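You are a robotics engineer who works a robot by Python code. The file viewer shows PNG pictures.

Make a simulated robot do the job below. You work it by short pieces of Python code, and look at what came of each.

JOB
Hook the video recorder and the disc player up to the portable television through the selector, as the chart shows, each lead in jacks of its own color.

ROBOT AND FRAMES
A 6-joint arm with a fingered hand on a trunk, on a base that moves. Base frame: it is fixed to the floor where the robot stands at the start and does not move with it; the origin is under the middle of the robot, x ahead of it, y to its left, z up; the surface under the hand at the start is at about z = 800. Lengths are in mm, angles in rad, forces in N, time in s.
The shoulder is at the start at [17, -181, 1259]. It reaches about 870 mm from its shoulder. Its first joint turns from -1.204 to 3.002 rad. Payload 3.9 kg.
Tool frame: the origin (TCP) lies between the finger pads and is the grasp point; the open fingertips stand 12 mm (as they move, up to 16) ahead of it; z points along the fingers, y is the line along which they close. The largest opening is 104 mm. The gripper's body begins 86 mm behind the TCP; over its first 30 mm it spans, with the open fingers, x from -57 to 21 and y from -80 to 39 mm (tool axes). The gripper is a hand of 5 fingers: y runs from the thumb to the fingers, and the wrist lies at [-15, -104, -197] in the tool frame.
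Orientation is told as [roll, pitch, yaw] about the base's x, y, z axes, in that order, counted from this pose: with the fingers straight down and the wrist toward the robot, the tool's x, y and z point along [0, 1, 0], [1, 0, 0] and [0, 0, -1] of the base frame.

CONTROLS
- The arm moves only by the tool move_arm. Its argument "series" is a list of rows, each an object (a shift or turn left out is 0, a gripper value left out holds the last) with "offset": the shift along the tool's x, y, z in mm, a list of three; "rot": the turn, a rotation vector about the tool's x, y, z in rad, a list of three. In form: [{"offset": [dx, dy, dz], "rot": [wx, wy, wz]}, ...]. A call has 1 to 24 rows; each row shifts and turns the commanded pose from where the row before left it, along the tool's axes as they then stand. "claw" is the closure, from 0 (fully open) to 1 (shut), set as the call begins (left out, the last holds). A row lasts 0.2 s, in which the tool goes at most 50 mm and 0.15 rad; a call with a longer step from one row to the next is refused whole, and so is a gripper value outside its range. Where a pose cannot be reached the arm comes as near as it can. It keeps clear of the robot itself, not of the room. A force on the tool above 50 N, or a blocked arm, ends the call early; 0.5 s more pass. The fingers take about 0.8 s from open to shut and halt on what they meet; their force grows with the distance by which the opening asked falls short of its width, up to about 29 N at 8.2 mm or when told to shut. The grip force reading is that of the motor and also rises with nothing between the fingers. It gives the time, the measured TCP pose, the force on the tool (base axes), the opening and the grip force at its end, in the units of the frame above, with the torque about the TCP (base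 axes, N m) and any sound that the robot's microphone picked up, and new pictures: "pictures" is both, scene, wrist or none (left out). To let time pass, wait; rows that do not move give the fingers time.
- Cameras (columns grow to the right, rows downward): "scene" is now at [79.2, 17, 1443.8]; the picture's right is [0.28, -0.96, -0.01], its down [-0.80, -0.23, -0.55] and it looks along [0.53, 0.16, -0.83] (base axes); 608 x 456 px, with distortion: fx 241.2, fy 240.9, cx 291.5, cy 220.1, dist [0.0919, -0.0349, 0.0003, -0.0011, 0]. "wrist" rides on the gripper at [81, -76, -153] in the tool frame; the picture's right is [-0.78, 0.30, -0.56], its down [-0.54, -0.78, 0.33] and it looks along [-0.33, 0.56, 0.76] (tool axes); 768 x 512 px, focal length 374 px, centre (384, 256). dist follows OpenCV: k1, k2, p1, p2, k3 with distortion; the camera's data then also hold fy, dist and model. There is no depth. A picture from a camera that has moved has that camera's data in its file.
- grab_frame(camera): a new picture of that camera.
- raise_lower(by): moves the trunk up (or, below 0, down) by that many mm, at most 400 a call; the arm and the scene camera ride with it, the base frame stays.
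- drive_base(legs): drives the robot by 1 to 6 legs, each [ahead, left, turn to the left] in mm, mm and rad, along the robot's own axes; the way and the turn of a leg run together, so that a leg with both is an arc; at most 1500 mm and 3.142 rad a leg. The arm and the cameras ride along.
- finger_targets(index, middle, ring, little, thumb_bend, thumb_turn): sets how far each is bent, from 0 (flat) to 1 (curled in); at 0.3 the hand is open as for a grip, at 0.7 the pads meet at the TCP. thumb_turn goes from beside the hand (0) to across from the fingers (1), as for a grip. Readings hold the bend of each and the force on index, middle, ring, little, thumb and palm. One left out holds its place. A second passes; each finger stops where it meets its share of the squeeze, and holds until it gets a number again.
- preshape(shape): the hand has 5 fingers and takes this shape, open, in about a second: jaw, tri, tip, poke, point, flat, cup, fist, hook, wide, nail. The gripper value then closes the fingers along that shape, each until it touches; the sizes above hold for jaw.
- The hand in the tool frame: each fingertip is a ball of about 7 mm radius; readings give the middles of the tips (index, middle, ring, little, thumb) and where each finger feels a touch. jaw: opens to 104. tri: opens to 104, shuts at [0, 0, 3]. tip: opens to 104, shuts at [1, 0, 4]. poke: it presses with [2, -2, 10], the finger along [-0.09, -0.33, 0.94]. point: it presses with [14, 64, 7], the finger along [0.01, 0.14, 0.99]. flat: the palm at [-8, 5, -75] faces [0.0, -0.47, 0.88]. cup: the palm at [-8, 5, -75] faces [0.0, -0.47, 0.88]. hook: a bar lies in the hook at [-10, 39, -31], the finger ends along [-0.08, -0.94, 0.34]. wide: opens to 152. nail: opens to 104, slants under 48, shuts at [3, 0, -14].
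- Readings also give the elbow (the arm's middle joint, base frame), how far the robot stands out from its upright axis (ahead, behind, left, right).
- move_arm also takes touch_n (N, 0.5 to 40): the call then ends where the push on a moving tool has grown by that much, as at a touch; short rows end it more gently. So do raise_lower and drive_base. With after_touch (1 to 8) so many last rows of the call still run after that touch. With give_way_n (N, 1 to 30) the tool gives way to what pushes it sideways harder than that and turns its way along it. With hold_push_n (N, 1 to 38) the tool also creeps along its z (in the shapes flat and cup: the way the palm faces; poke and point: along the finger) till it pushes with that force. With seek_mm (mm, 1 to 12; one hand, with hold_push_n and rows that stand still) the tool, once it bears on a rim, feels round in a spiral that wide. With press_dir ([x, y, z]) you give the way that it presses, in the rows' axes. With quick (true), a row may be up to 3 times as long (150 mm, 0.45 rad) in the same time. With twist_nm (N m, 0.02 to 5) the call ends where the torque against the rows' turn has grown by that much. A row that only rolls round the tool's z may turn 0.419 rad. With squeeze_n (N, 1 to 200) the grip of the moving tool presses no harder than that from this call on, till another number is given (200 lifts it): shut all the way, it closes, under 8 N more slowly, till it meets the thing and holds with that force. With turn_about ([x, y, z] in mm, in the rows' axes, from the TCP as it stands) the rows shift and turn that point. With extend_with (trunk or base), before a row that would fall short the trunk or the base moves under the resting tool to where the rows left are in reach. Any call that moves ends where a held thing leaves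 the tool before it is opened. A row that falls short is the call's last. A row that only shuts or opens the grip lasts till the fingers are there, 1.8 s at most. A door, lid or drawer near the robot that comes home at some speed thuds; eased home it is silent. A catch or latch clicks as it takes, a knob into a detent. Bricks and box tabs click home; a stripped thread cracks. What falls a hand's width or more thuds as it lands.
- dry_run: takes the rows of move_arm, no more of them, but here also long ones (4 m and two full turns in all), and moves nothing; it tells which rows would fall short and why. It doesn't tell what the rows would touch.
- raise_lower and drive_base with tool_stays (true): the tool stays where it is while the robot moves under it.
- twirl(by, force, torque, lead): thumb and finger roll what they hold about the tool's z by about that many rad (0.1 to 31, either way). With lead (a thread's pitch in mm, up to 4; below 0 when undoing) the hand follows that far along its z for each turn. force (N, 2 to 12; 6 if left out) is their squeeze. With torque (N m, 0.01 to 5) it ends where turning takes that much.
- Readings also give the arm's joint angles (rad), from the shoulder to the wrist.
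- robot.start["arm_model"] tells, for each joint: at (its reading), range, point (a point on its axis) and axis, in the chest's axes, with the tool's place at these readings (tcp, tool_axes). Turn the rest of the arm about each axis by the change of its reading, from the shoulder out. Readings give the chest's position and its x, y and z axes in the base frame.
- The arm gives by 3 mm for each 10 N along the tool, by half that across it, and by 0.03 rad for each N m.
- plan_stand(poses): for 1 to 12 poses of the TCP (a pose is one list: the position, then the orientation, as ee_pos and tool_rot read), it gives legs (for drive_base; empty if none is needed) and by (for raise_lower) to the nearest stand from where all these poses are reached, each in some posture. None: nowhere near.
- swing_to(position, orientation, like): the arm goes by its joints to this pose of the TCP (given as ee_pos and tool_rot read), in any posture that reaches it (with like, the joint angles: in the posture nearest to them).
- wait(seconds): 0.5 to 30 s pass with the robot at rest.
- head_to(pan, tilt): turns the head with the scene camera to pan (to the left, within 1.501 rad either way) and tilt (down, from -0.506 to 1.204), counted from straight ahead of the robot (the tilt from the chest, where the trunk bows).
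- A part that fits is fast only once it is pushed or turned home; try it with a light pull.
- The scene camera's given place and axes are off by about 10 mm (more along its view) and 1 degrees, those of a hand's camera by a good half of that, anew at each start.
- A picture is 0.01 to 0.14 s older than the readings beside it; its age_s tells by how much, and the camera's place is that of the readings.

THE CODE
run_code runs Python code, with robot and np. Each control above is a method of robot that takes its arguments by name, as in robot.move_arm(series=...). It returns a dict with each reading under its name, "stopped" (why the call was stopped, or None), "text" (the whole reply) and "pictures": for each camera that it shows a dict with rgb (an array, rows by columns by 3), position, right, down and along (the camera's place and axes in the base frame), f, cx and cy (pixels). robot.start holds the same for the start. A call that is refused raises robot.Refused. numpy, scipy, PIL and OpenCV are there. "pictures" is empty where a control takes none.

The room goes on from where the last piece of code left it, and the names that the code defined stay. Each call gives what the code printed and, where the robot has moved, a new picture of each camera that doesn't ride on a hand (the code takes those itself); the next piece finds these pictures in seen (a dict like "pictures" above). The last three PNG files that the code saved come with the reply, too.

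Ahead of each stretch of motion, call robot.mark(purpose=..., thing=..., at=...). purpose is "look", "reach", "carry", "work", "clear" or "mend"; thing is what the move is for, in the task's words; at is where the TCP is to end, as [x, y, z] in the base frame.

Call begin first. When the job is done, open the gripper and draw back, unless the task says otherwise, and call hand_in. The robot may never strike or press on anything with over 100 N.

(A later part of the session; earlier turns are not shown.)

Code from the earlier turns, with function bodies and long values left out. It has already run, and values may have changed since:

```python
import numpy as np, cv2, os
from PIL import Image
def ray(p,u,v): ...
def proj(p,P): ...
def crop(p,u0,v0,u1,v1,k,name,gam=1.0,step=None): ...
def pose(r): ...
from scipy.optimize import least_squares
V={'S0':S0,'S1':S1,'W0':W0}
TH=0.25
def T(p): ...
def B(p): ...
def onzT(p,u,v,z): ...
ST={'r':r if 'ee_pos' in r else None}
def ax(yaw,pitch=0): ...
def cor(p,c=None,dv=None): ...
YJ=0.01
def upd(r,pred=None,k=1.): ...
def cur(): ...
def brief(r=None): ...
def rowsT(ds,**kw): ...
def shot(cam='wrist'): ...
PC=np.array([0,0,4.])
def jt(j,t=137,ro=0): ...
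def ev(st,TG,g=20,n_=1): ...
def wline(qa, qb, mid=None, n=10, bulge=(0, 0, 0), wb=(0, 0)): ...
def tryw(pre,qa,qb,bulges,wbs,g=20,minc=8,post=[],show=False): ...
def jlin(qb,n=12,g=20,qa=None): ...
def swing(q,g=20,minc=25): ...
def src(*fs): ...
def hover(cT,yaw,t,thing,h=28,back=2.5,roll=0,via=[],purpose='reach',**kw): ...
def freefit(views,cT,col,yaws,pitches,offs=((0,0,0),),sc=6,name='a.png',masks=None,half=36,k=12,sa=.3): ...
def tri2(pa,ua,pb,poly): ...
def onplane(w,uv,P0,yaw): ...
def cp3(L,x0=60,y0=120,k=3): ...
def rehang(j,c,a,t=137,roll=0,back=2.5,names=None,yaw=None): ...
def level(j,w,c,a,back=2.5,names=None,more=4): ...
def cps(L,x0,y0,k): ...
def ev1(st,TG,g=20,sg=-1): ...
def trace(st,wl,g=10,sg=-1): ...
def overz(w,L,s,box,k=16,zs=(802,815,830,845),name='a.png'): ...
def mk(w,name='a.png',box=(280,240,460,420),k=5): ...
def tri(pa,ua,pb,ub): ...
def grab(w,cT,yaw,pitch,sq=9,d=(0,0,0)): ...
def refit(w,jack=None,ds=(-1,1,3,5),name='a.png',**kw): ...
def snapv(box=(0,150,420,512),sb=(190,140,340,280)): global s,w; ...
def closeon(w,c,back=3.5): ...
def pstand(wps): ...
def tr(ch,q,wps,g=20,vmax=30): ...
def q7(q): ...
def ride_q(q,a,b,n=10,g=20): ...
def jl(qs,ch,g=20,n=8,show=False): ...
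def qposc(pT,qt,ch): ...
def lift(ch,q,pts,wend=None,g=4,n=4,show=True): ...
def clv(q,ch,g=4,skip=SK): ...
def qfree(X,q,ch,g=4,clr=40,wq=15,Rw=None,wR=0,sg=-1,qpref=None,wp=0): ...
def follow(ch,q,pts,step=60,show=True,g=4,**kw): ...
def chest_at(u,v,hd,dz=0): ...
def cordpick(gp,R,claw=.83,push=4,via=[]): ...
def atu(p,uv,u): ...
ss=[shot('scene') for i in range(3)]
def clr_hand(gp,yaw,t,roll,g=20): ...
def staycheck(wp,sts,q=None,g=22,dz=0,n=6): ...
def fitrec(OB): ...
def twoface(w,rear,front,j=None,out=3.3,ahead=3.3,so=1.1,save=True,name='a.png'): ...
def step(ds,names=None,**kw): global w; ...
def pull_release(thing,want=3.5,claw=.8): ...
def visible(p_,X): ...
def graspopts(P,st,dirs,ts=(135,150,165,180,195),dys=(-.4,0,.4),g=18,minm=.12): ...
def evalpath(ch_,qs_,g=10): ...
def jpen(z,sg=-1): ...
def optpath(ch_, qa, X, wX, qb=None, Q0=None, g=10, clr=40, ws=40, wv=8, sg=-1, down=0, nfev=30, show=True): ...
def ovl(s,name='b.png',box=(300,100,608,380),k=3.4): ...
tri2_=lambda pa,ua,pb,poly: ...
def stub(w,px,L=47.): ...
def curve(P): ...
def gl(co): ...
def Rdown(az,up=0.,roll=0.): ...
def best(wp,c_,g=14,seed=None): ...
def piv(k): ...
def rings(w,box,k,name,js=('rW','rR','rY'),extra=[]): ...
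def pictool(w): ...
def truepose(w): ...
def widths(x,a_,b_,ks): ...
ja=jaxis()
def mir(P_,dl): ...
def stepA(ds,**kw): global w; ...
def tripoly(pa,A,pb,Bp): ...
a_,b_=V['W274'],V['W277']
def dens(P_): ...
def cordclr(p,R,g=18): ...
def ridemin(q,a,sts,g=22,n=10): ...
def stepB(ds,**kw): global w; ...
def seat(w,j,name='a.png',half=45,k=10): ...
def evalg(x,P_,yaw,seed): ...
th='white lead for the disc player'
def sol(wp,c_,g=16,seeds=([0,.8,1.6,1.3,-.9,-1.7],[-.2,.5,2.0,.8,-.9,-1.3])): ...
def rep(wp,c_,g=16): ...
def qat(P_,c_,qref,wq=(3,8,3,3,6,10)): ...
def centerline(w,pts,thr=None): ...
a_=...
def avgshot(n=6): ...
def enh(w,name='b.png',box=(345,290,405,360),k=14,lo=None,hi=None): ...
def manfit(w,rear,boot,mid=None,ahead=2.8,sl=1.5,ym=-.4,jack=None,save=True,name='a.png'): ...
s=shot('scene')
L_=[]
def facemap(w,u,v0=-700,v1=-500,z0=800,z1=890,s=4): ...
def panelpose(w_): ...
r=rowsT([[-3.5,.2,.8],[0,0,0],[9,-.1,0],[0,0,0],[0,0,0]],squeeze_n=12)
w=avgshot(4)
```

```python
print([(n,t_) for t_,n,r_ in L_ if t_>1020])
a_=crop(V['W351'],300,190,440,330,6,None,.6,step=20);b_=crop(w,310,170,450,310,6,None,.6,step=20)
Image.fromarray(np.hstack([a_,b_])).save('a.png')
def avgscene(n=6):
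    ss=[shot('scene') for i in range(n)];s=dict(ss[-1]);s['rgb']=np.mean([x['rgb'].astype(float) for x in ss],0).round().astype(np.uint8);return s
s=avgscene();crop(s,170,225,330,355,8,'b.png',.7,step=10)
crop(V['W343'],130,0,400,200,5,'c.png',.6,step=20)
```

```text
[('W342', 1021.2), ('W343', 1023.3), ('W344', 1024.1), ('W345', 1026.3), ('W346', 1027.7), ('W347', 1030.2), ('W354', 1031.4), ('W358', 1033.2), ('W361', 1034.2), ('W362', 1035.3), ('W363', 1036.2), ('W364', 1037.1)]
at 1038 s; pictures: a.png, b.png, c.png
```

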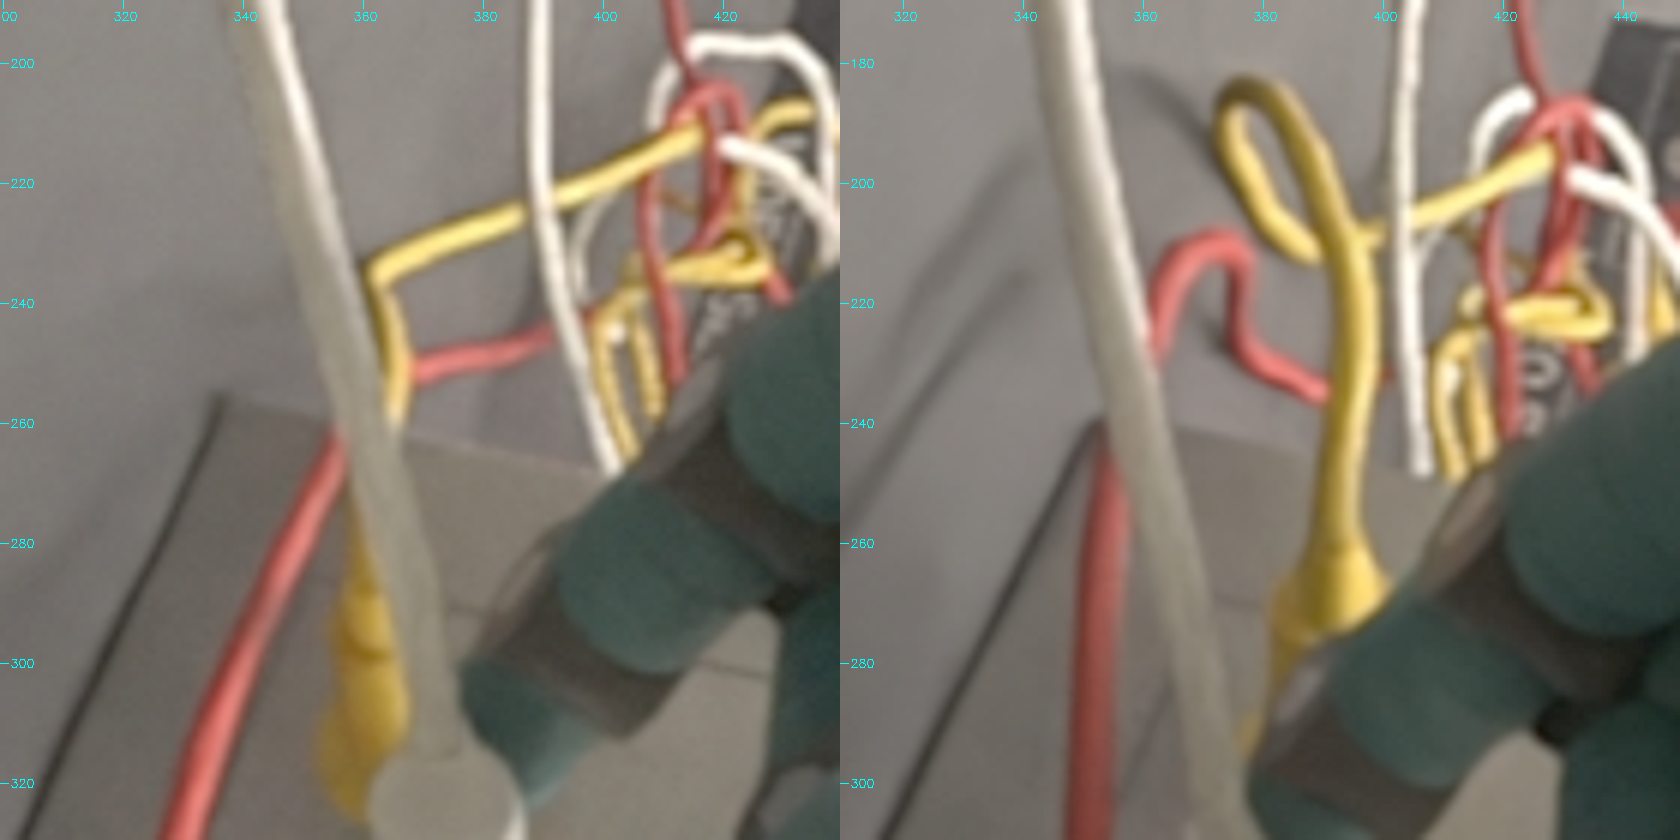

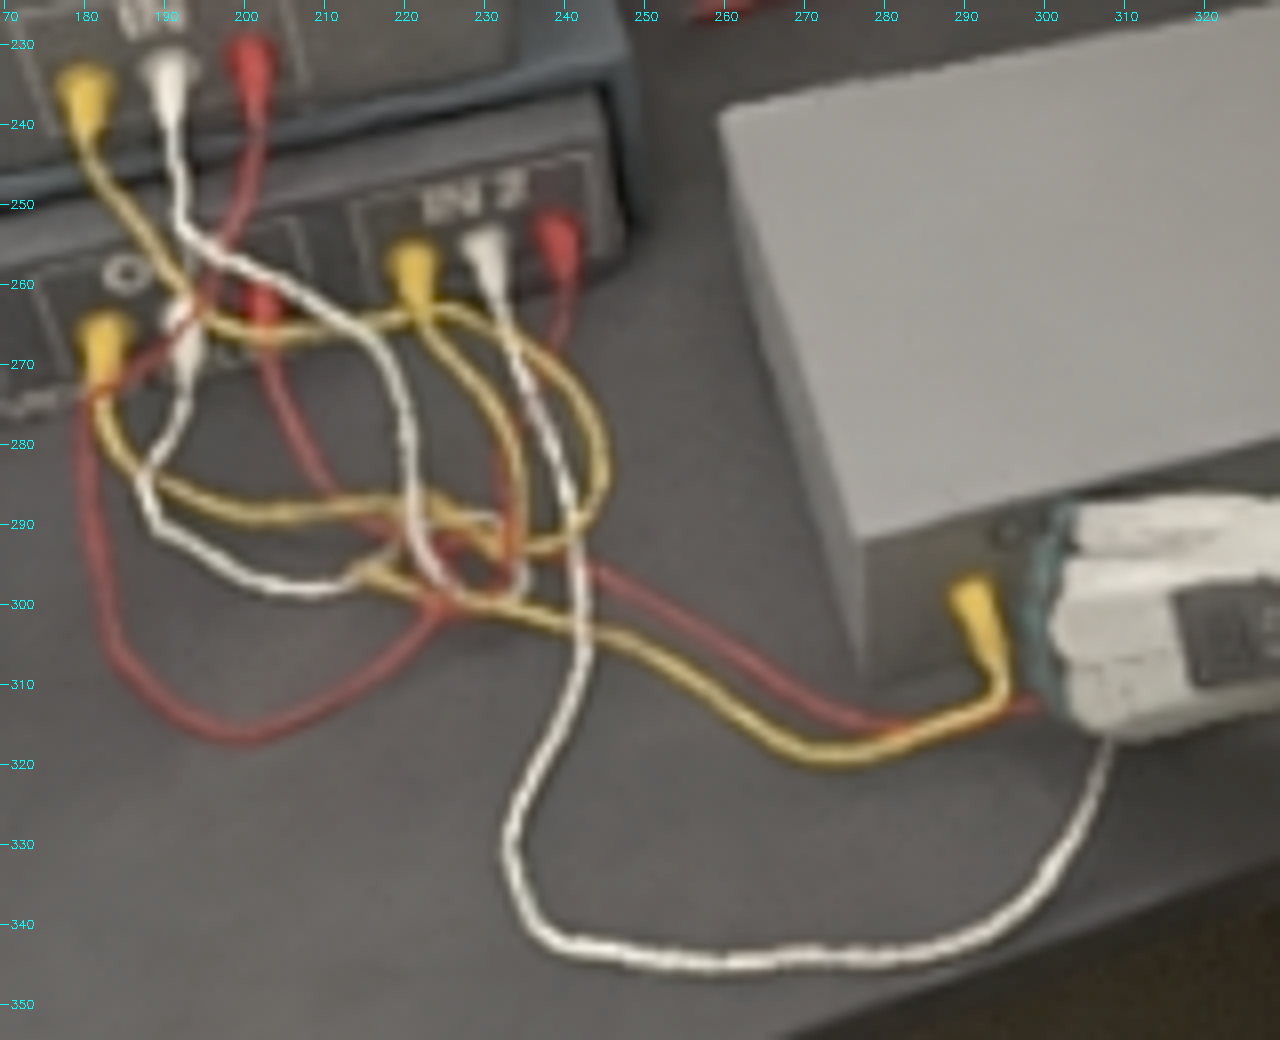

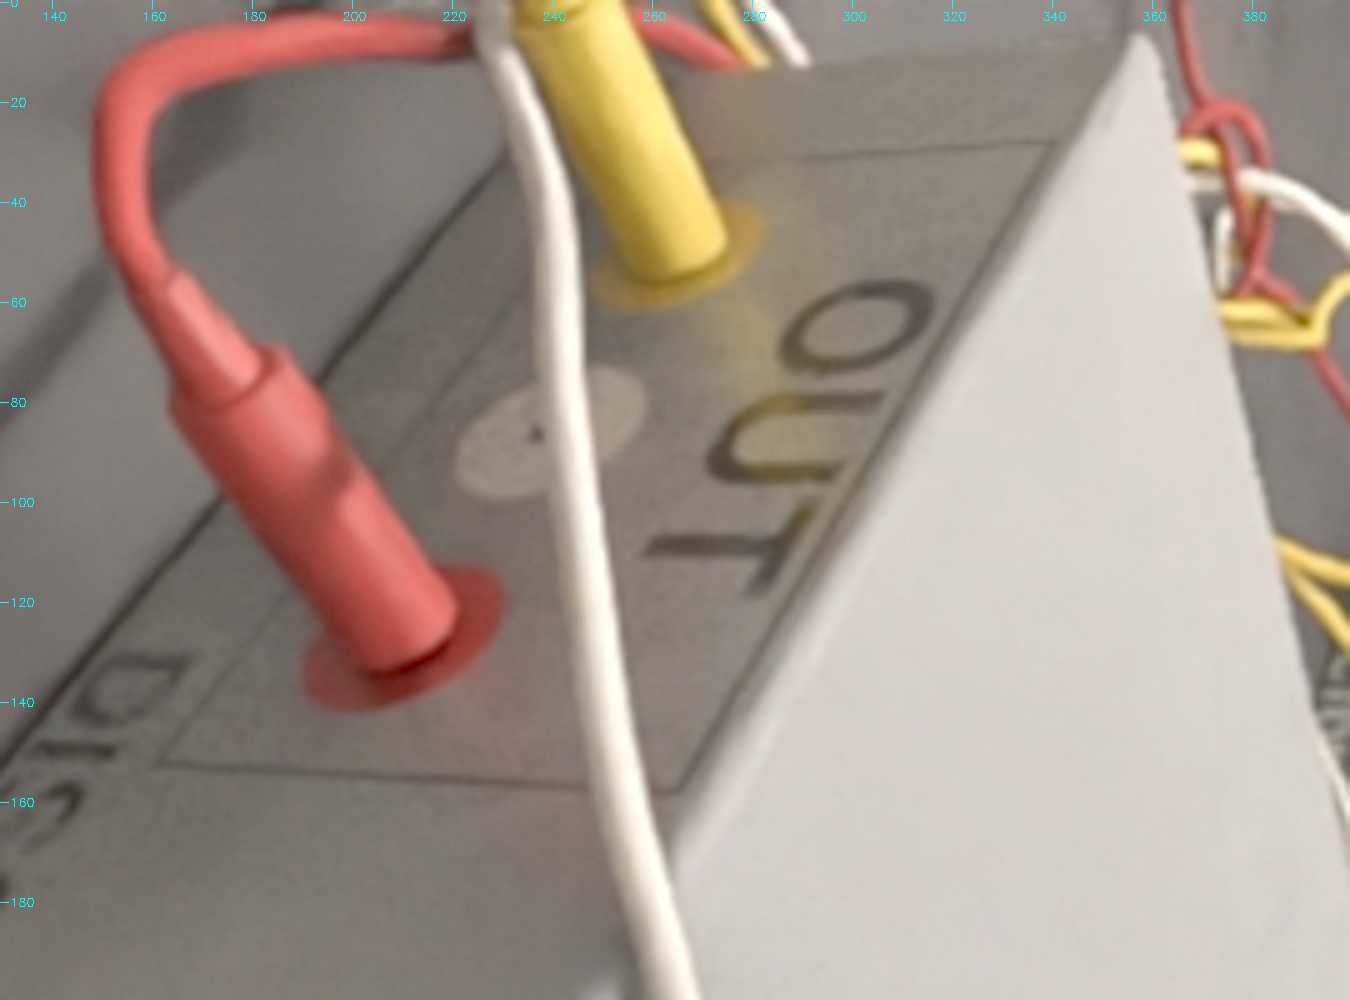

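```python
def regseq(ref,others,poly):
    g0_=cv2.cvtColor(V[ref]['rgb'],cv2.COLOR_RGB2GRAY);m_=np.zeros_like(g0_);cv2.fillPoly(m_,[np.array(poly)],255)
    pt=cv2.goodFeaturesToTrack(g0_,60,.02,5,mask=m_);c0=cor(V[ref],dv=np.zeros(6));Xs=[]
    for x,y in pt[:,0]:
        o,d=ray(c0,x,y);Xs.append(o+d*((385.3-T(o)[0])/T(d)[0]))
    Xs=np.array(Xs)
    for n in others:
        g1=cv2.cvtColor(V[n]['rgb'],cv2.COLOR_RGB2GRAY);g1=np.clip(g1*(g0_[m_>0].mean()/g1[m_>0].mean()),0,255).astype(np.uint8)
        ini=proj(cor(V[n],dv=np.zeros(6)),Xs).astype(np.float32)[:,None]
        p1,stt,er=cv2.calcOpticalFlowPyrLK(g0_,g1,pt,ini.copy(),winSize=(15,15),maxLevel=2,flags=cv2.OPTFLOW_USE_INITIAL_FLOW);ok=stt[:,0]>0
        def f(x): return np.r_[((proj(cor(V[n],dv=x),Xs[ok])-p1[ok,0])/.3).ravel(),x[:3]/8,x[3:]/.008]
        o=least_squares(f,np.zeros(6),loss='cauchy',x_scale=[1,1,1,.003,.003,.003]);w_=dict(V[n]);w_['dv']=o.x;pp,RR_=truepose(w_);pr,Rr=pose(V[n]['r'])
        print(n,V[n]['r']['t'],ok.sum(),'reading-panel',(T(pr+Rr@PC)-T(pp+RR_@PC)).round(1),'F',T(V[n]['r']['force']).round(1),np.median(np.abs(f(o.x)[:-6])*.3).round(2))
regseq('W92',['W89','W90','W91','W92','W93','W94'],[(325,335),(345,345),(340,385),(400,420),(380,511),(205,511)])
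regseq('W102',['W98','W100','W101','W102','W103'],[(330,340),(345,400),(440,430),(430,511),(250,511)])
print(TH,ST['r']['text'])
```

```text
W89 242.0 59 reading-panel [-1.3 -0.3 -0.1] F [ 1.3 -1.   0. ] 0.25
W90 244.6 55 reading-panel [-1.  -0.9 -1. ] F [-1.1 -0.   0.5] 0.12
W91 245.7 60 reading-panel [-0.9 -1.3  0. ] F [-1.5  0.6  0. ] 0.13
W92 247.9 60 reading-panel [-0.2 -0.9  0.6] F [ 0.2  0.5 -0.6] 0.0
W93 252.2 60 reading-panel [ 0.1 -0.8 -0.7] F [-9.6  0.6  0.4] 0.07
W94 254.5 60 reading-panel [-0.6 -1.1  0.8] F [ 0.1 -0.3 -0.1] 0.07
W98 273.8 44 reading-panel [ 1.  -0.   1.5] F [ 0.5 -0.3 -0.4] 2.03
W100 276.5 59 reading-panel [0.8 0.6 0.6] F [ 1.2 -0.4  1. ] 1.54
W101 279.5 50 reading-panel [1.5 1.4 0.9] F [ 0.4 -0.1 -0.7] 0.95
W102 283.5 60 reading-panel [1.7 0.4 1.3] F [-2.1  1.4 -0.8] 0.0
W103 285.6 60 reading-panel [0.2 1.3 1.4] F [-8.5  1.5 -0.5] 0.45
0.25 t: 1038.3
ee_pos: [506.5, -443.5, 846.4]
tool_rot: [-0.913, -0.007, 1.893]
force: [-6.8, -0.8, -1.0]
mean force: [-6.67, 0.18, -1.19]
moment: [-0.03, 0.04, -0.03]
finger_gap: 7.4
finger_force: 12.1
shape: tip
bend: [0.65, 1.0, 1.0, 1.0, 0.68, 1.0]
finger forces: [13.5, 0.0, 0.0, 0.0, 11.6, 0.0]
fingertips: [[1.9, 12.1, 4.0], [-7.8, -2.3, -58.0], [-25.0, -5.0, -66.3], [-37.4, -4.4, -71.1], [1.0, -8.9, 3.5]]
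touch: [[2.4, 8.5, 4.1], -, -, -, [1.2, -4.2, 3.7]]
joint angles: [0.129, 0.443, 0.0, 1.756, 1.175, -1.031, -1.941]
elbow: [91.4, -647.8, 965.7]
joints allow a turn about the tool's z of: [1.396, -1.396]
trunk travel left (down, up): [-362.0, 95.0]
robot x, y, heading: [-76.7, -363.8, 0.307]
stands out: [551.0, 286.0, 284.0, 415.0]
chest position: [-101.3, -373.5, 1259.0]
chest axes: [[0.9541, 0.2986, -0.0253], [-0.2986, 0.9544, 0.0026], [0.0249, 0.0051, 0.9997]]
head pan, tilt: [-0.374, 0.564]
stops so far: 2
at 1038 s; pictures: none, as the robot has not moved
```

```python
robot.mark(purpose='mend',thing=th+', ease off so the disc player settles',at=(pose(ST['r'])[0]-B(2*ja)).tolist())
r=rowsT([[-2,.2,-.2],[-2,.2,-.2],[0,0,0],[0,0,0]],squeeze_n=12);print(T(r['mean force']).round(1))
r=upd(robot.wait(seconds=8),cur(),0.);brief();print(T(r['mean force']).round(1) if r.get('mean force') else None)
w=avgshot(4);panelpose(w);Image.fromarray(np.hstack([seat(w,'dW',None,half=40,k=10),seat(w,'dR',None,half=40,k=10)])).save('a.png');enh(w,lo=35,hi=110)
```

```text
t 1039.5 | pinch [ 382.5 -553.9  842.8] F [-0.9  1.8 -0.3] gap 7.4 grip 5.6 ff [6.5, 0.0, 0.1, 0.0, 4.8, 0.0] q [ 0.12  0.44  1.76  1.17 -1.02 -1.94]
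   >> touch: [[1.5, 7.5, 3.9], -, -, -, [0.6, -5.5, 2.4]]
   >> stops so far: 2
[ 0.3  1.7 -0.2]
t 1047.5 | pinch [ 382.2 -554.1  842.9] F [-0.2  2.1 -0.5] gap 5.8 grip 5.2 ff [6.6, 0.0, 0.0, 0.1, 4.9, 0.0] q [ 0.12  0.44  1.76  1.17 -1.02 -1.94]
   >> touch: [[1.4, 8.2, 4.7], -, -, -, [-0.6, -4.7, 3.0]]
   >> stops so far: 2
[ 0.   1.7 -0.1]
pinch-jack (panel) [-17.9  -0.3   0.6] slide [14.7  4.6  1.3] rot [-0.001 -0.006 -0.026]
at 1048 s; pictures: scene, a.png, b.png
```

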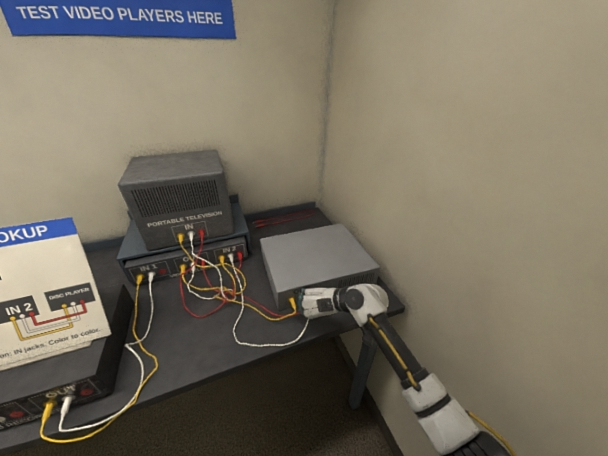

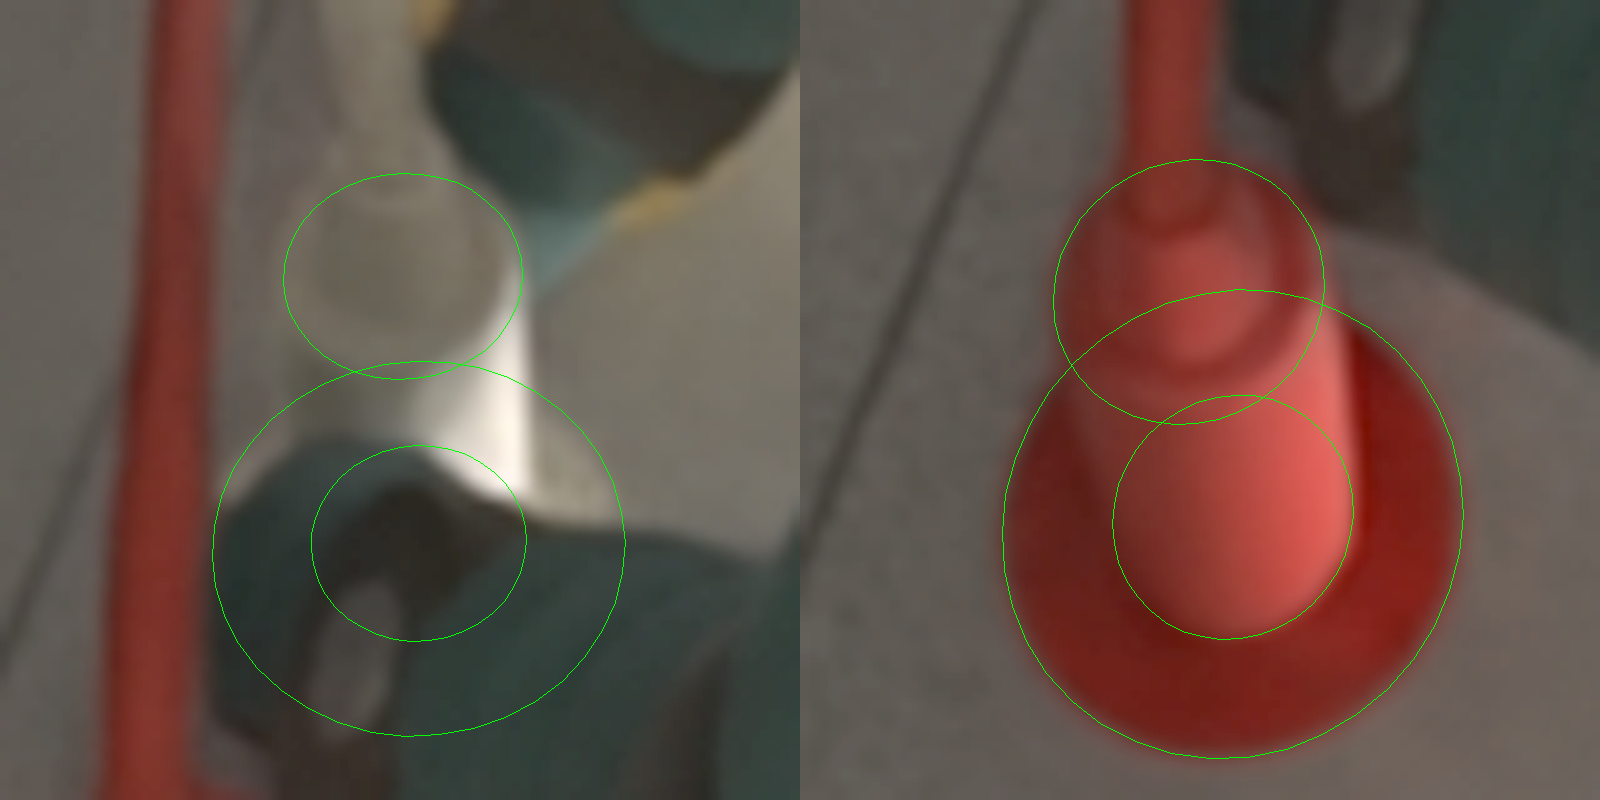

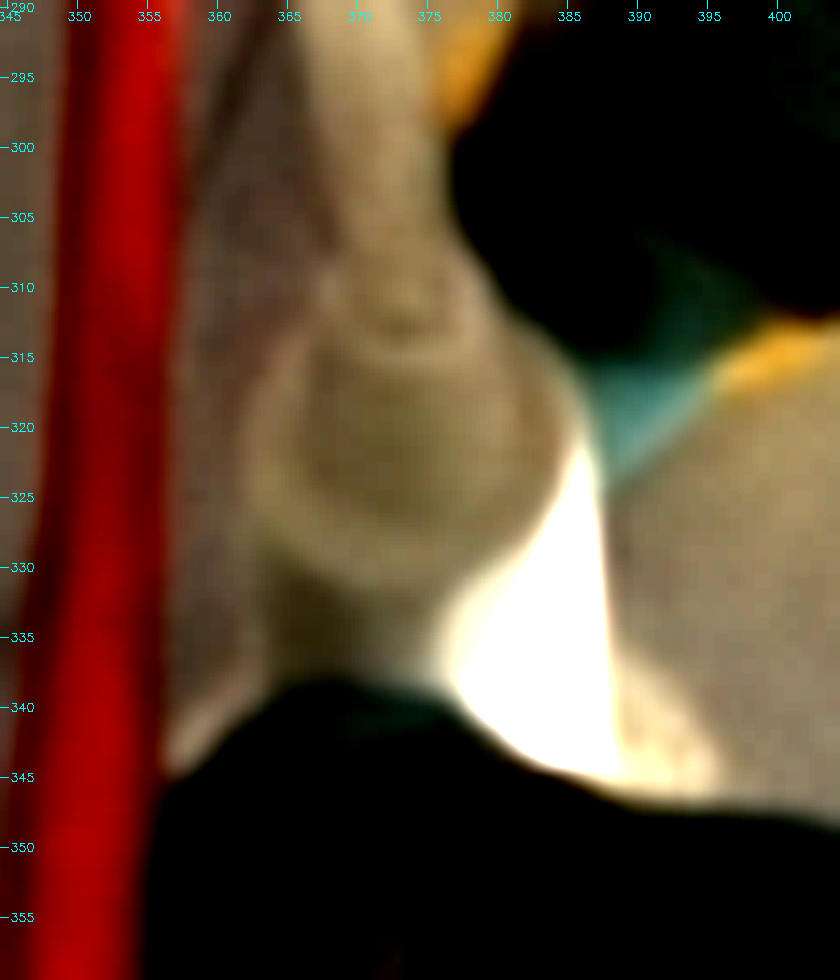

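```python
robot.mark(purpose='work',thing=th+', press home in the disc player',at=(pose(ST['r'])[0]+B(4*ja)).tolist())
r=rowsT([[0,1.3,0],[1.6,0,0],[1.6,0,0],[1.5,-.1,0],[0,0,0],[0,0,0]],claw=1.0,squeeze_n=12);print(T(r['mean force']).round(1))
w=avgshot(4);panelpose(w);Image.fromarray(np.hstack([seat(w,'dW',None,half=40,k=10),seat(w,'dR',None,half=40,k=10)])).save('a.png')
```

```text
t 1049.0 | pinch [ 384.6 -552.1  842.9] F [-4.6 -1.   0. ] gap 7.3 grip 11.9 ff [12.6, 0.1, 0.0, 0.0, 12.4, 0.0] q [ 0.13  0.44  1.76  1.17 -1.03 -1.94]
   >> touch: [[0.6, 7.0, 3.8], -, -, -, [0.2, -5.0, 3.2]]
   >> stops so far: 2
[-4.6  0.2 -0. ]
pinch-jack (panel) [-16.8   1.    0.1] slide [16.   5.2  1.7] rot [-0.     0.002 -0.027]
at 1049 s; pictures: scene, a.png
```

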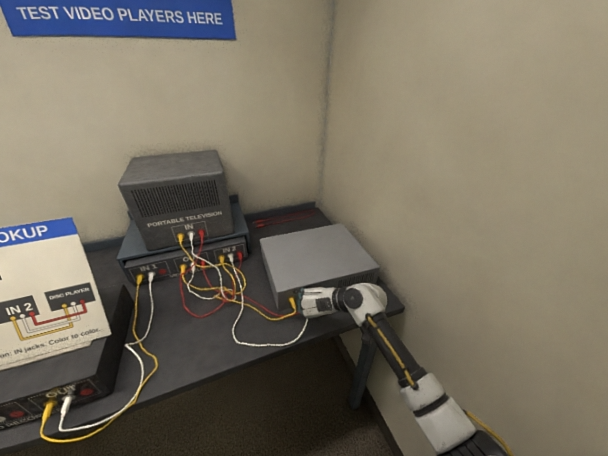

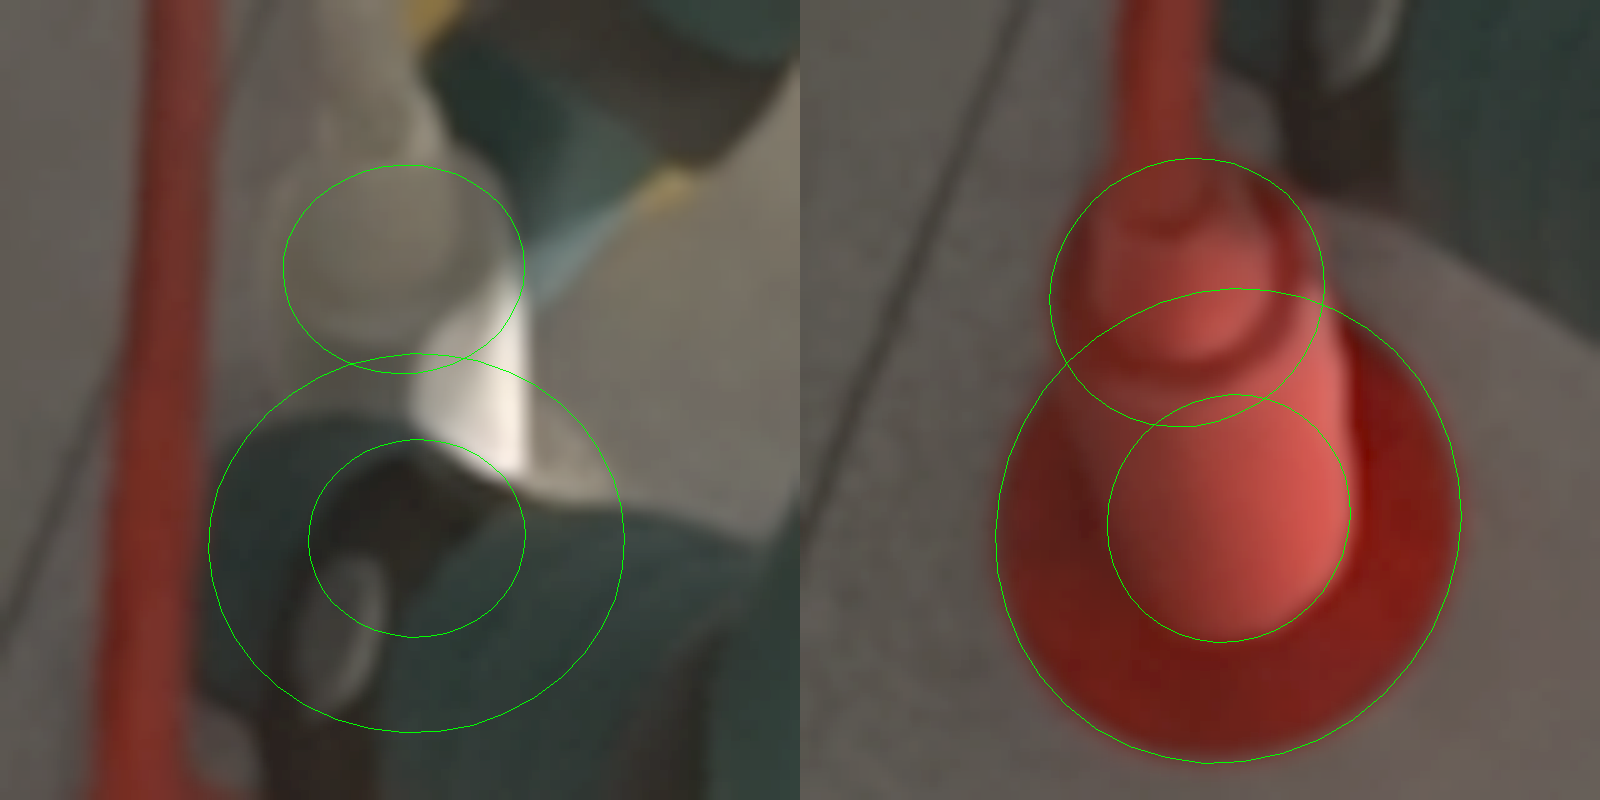

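```python
s0=s;s1=avgscene(8)
def track(sa,sb,P_,win=11):
    ga,gb=[cv2.resize(cv2.cvtColor(x['rgb'],cv2.COLOR_RGB2GRAY),None,fx=3,fy=3,interpolation=cv2.INTER_CUBIC) for x in(sa,sb)];gb=np.clip(gb*(ga.mean()/gb.mean()),0,255).astype(np.uint8)
    p0=(np.array(P_,np.float32)[:,None]+.5)*3-.5;p1,_,_=cv2.calcOpticalFlowPyrLK(ga,gb,p0.astype(np.float32),None,winSize=(3*win,3*win),maxLevel=1);return (p1-p0)[:,0]/3
PT_=[(260,239),(277,292),(377,262),(291,299),(221,257),(239,253),(180,236),(150,270),(248,233)]
d_=track(s0,s1,PT_);print(d_.round(2));ref=d_[4:].mean(0)
for x_,dd in zip(PT_[:4],d_): print((onzT(s1,*(np.array(x_)+dd-ref),889)-onzT(s1,*x_,889)).round(1))
print([onzT(s1,*x_,889.5).round(0) for x_ in[(259.5,238.8),(277.3,292),(377.5,262.5)]])
crop(s1,240,210,400,330,7,'a.png',.7,step=10)
```

```text
[[-0.12  0.08]
 [-0.13 -0.11]
 [-0.04 -0.13]
 [-0.09 -0.02]
 [-0.12  0.09]
 [-0.07 -0.07]
 [-0.09 -0.04]
 [-0.03  0.08]
 [-0.02  0.09]]
[-0.2  0.3  0. ]
[0.6 0.1 0. ]
[ 0.6 -0.6  0. ]
[0.2 0.  0. ]
[array([ 679., -482.,  890.]), array([ 406., -477.,  890.]), array([ 415., -837.,  890.])]
at 1049 s; pictures: a.png
```

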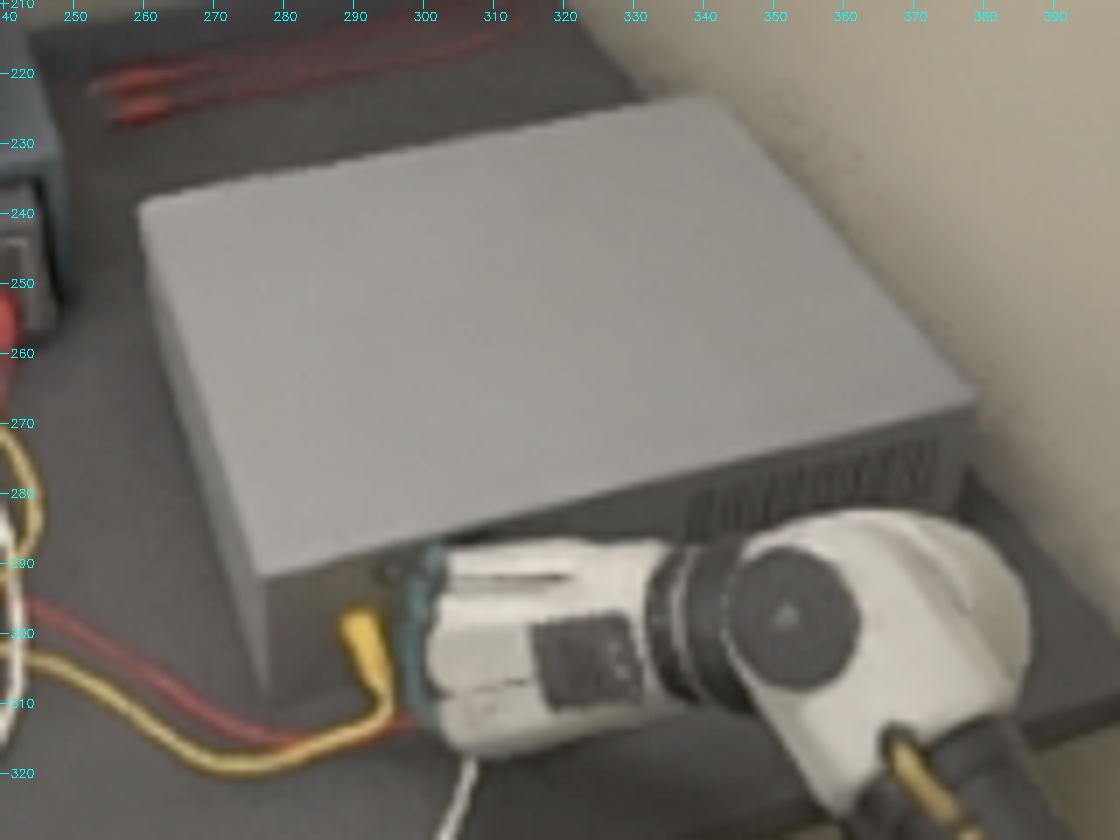

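```python
r=rowsT([[1.3,0,.1],[1.2,0,.1],[0,0,0],[0,0,0]],squeeze_n=12);print(T(r['mean force']).round(1))
w=avgshot(4);panelpose(w);Image.fromarray(np.hstack([seat(w,'dW',None,half=40,k=10),seat(w,'dR',None,half=40,k=10)])).save('a.png')
def slid():
    s2=avgscene(6);d_=track(s0,s2,PT_);ref=d_[4:].mean(0);print('slid',[(onzT(s2,*(np.array(x_)+dd-ref),889)-onzT(s2,*x_,889)).round(1)[:2].tolist() for x_,dd in zip(PT_[:4],d_)])
slid()
```

```text
t 1049.9 | pinch [ 385.2 -553.7  841.8] F [-6.3  1.3 -0.2] gap 7.9 grip 12.2 ff [13.0, 0.0, 0.0, 0.0, 12.6, 0.0] q [ 0.14  0.43  1.75  1.17 -1.04 -1.95]
   >> touch: [[0.8, 7.1, 3.9], -, -, -, [1.7, -4.5, 3.0]]
   >> stops so far: 2
[-6.5  0.5  0. ]
pinch-jack (panel) [-15.7   1.    0.2] slide [15.6  3.7  0.6] rot [-0.    -0.003 -0.029]
slid [[1.2, -0.2], [2.2, 1.1], [-0.1, -0.4], [1.8, 0.2]]
at 1050 s; pictures: scene, a.png
```

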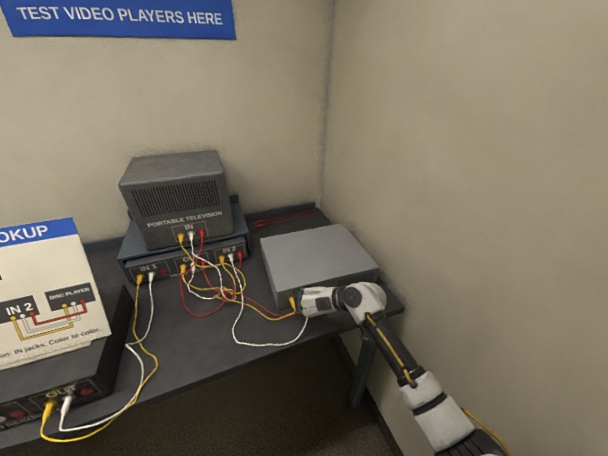

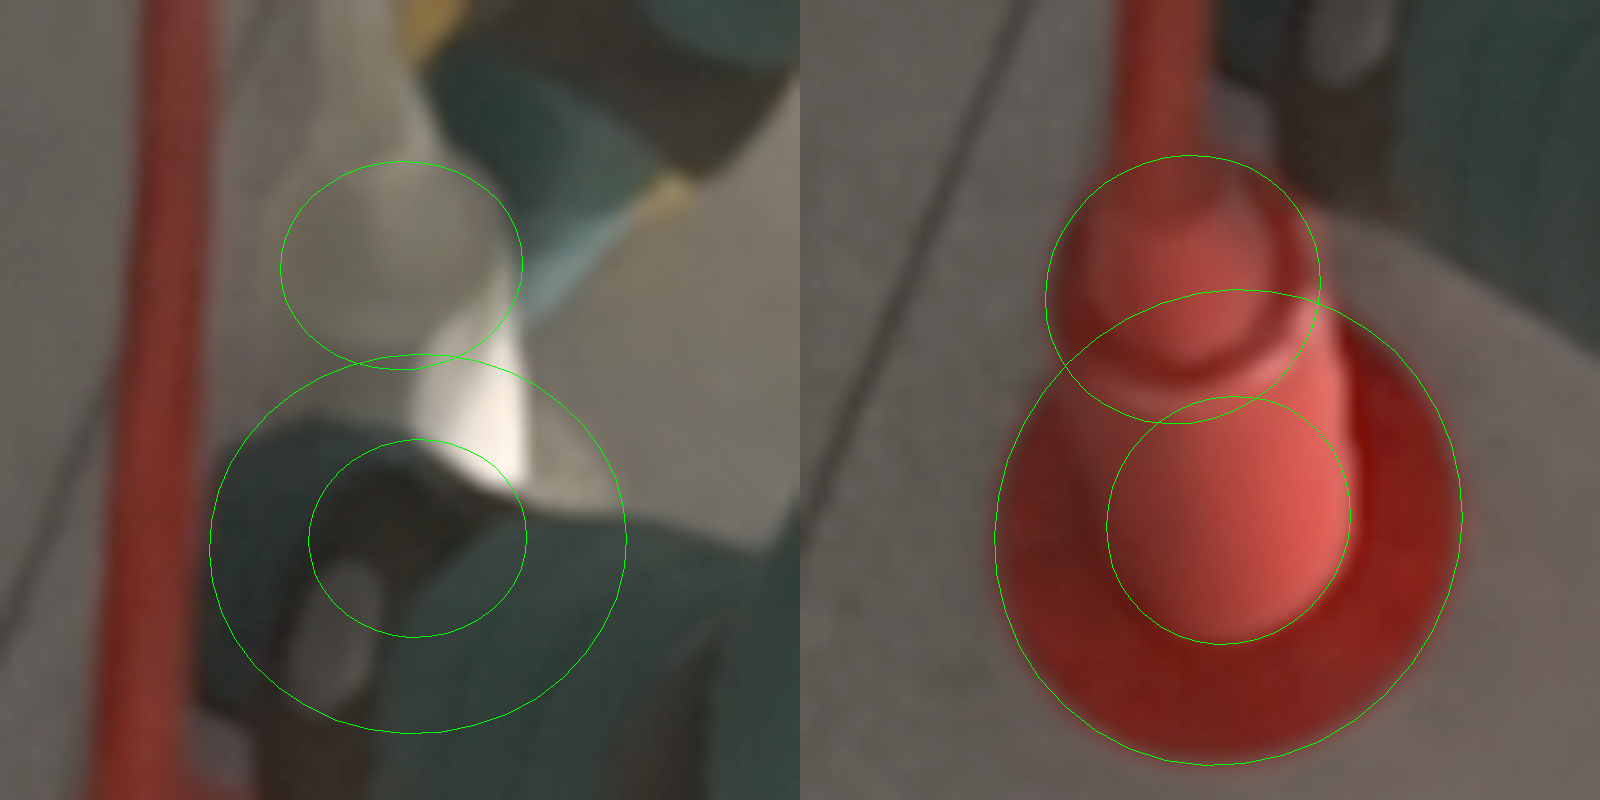

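```python
jd=ax(YJ-.028)
robot.mark(purpose='work',thing=th+', light pull',at=(pose(ST['r'])[0]-B(4*jd)).tolist())
r=rowsT([-2.6*jd]*3+[[0,0,0]]*2,squeeze_n=12);print(T(r['mean force']).round(1))
w=avgshot(4);panelpose(w);Image.fromarray(np.hstack([seat(w,'dW',None,half=40,k=10),seat(w,'dR',None,half=40,k=10)])).save('a.png')
```

```text
t 1051.2 | pinch [ 383.  -551.9  843. ] F [ 3.2  0.1 -0.5] gap 5.7 grip 12.3 ff [10.3, 0.0, 0.0, 0.1, 10.4, 0.0] q [ 0.12  0.44  1.77  1.17 -1.02 -1.94]
   >> touch: [[0.2, 7.3, 3.6], -, -, -, [-0.5, -5.3, 4.0]]
   >> stops so far: 2
[ 3.5 -0.3 -1. ]
pinch-jack (panel) [-18.6   0.3   0.4] slide [16.2  6.2  1.5] rot [-0.002 -0.004 -0.033]
at 1051 s; pictures: scene, a.png
```

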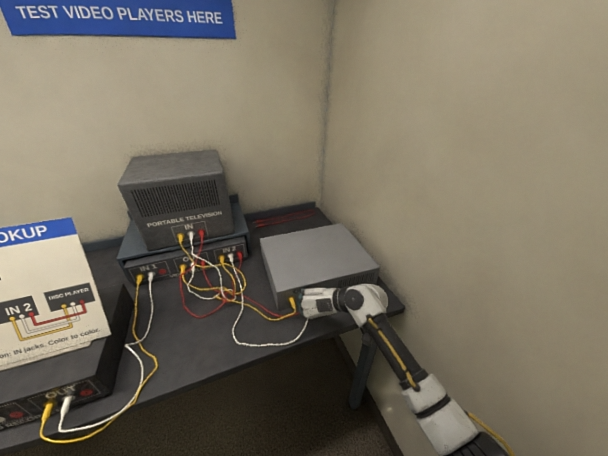

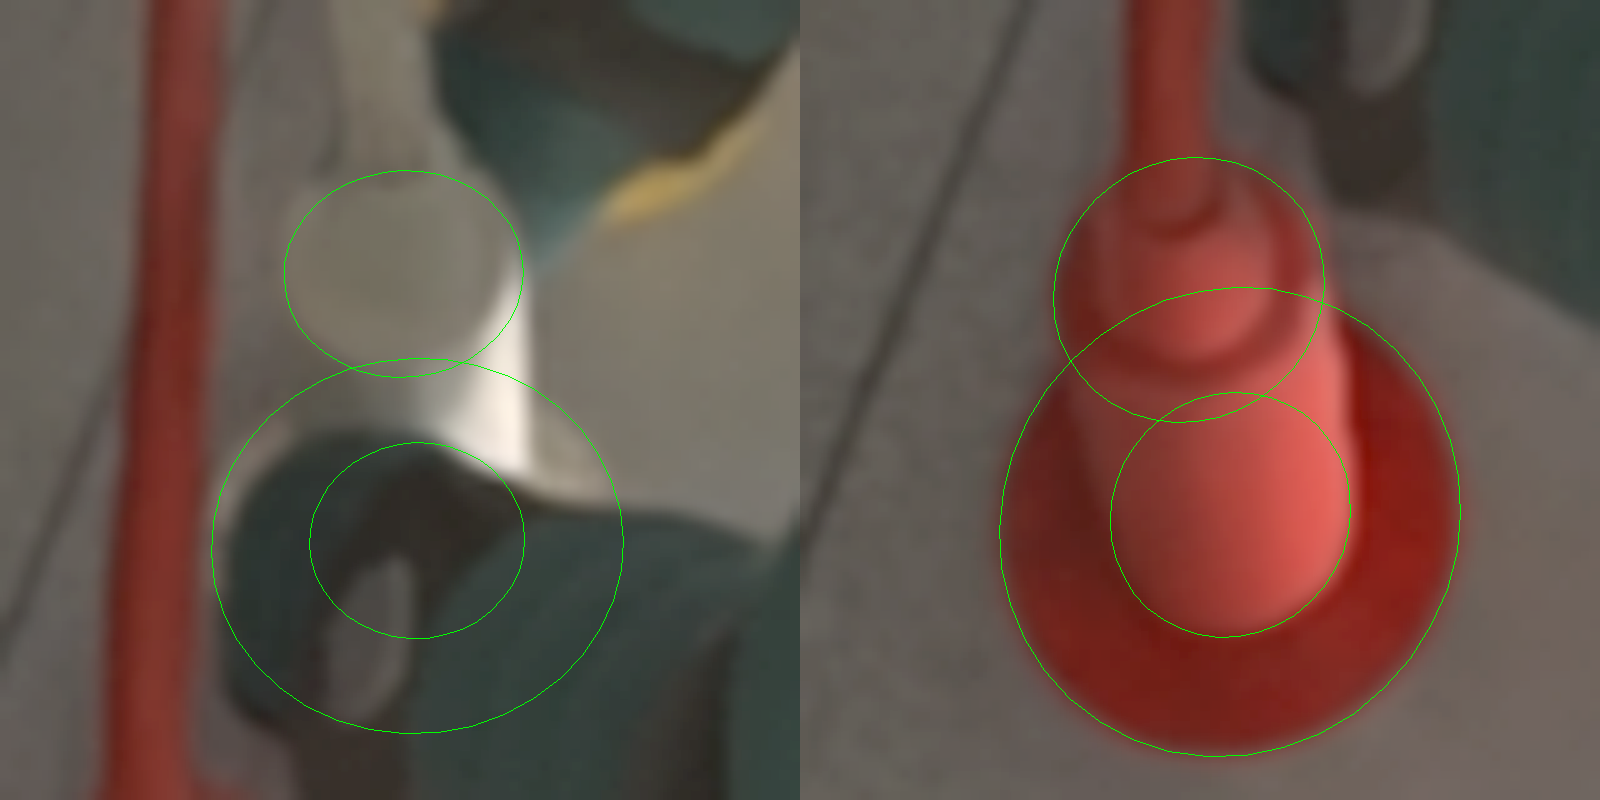

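```python
r=rowsT([-1.2*jd+[0,0,-.3]]*2+[[0,0,0]]*2,squeeze_n=12);print(T(r['mean force']).round(1))
w=avgshot(6);panelpose(w);Image.fromarray(np.hstack([seat(w,'dW',None,half=40,k=10),seat(w,'dR',None,half=40,k=10)])).save('a.png');slid();enh(w,lo=35,hi=110)
```

```text
t 1052.1 | pinch [ 380.9 -553.1  842.3] F [ 3.1  0.  -1.2] gap 5.7 grip 12.0 ff [10.6, 0.0, 0.0, 0.0, 11.0, 0.1] q [ 0.11  0.44  1.78  1.17 -1.02 -1.94]
   >> touch: [[0.8, 6.6, 3.7], -, -, -, [-1.7, -5.2, 3.6]]
   >> stops so far: 2
[ 2.9 -0.4 -0.4]
pinch-jack (panel) [-21.2  -0.4   0. ] slide [16.8  5.6  1.2] rot [-0.002 -0.004 -0.031]
slid [[1.8, -0.7], [1.5, 0.4], [0.0, -0.8], [1.1, -0.2]]
at 1052 s; pictures: scene, a.png, b.png
```

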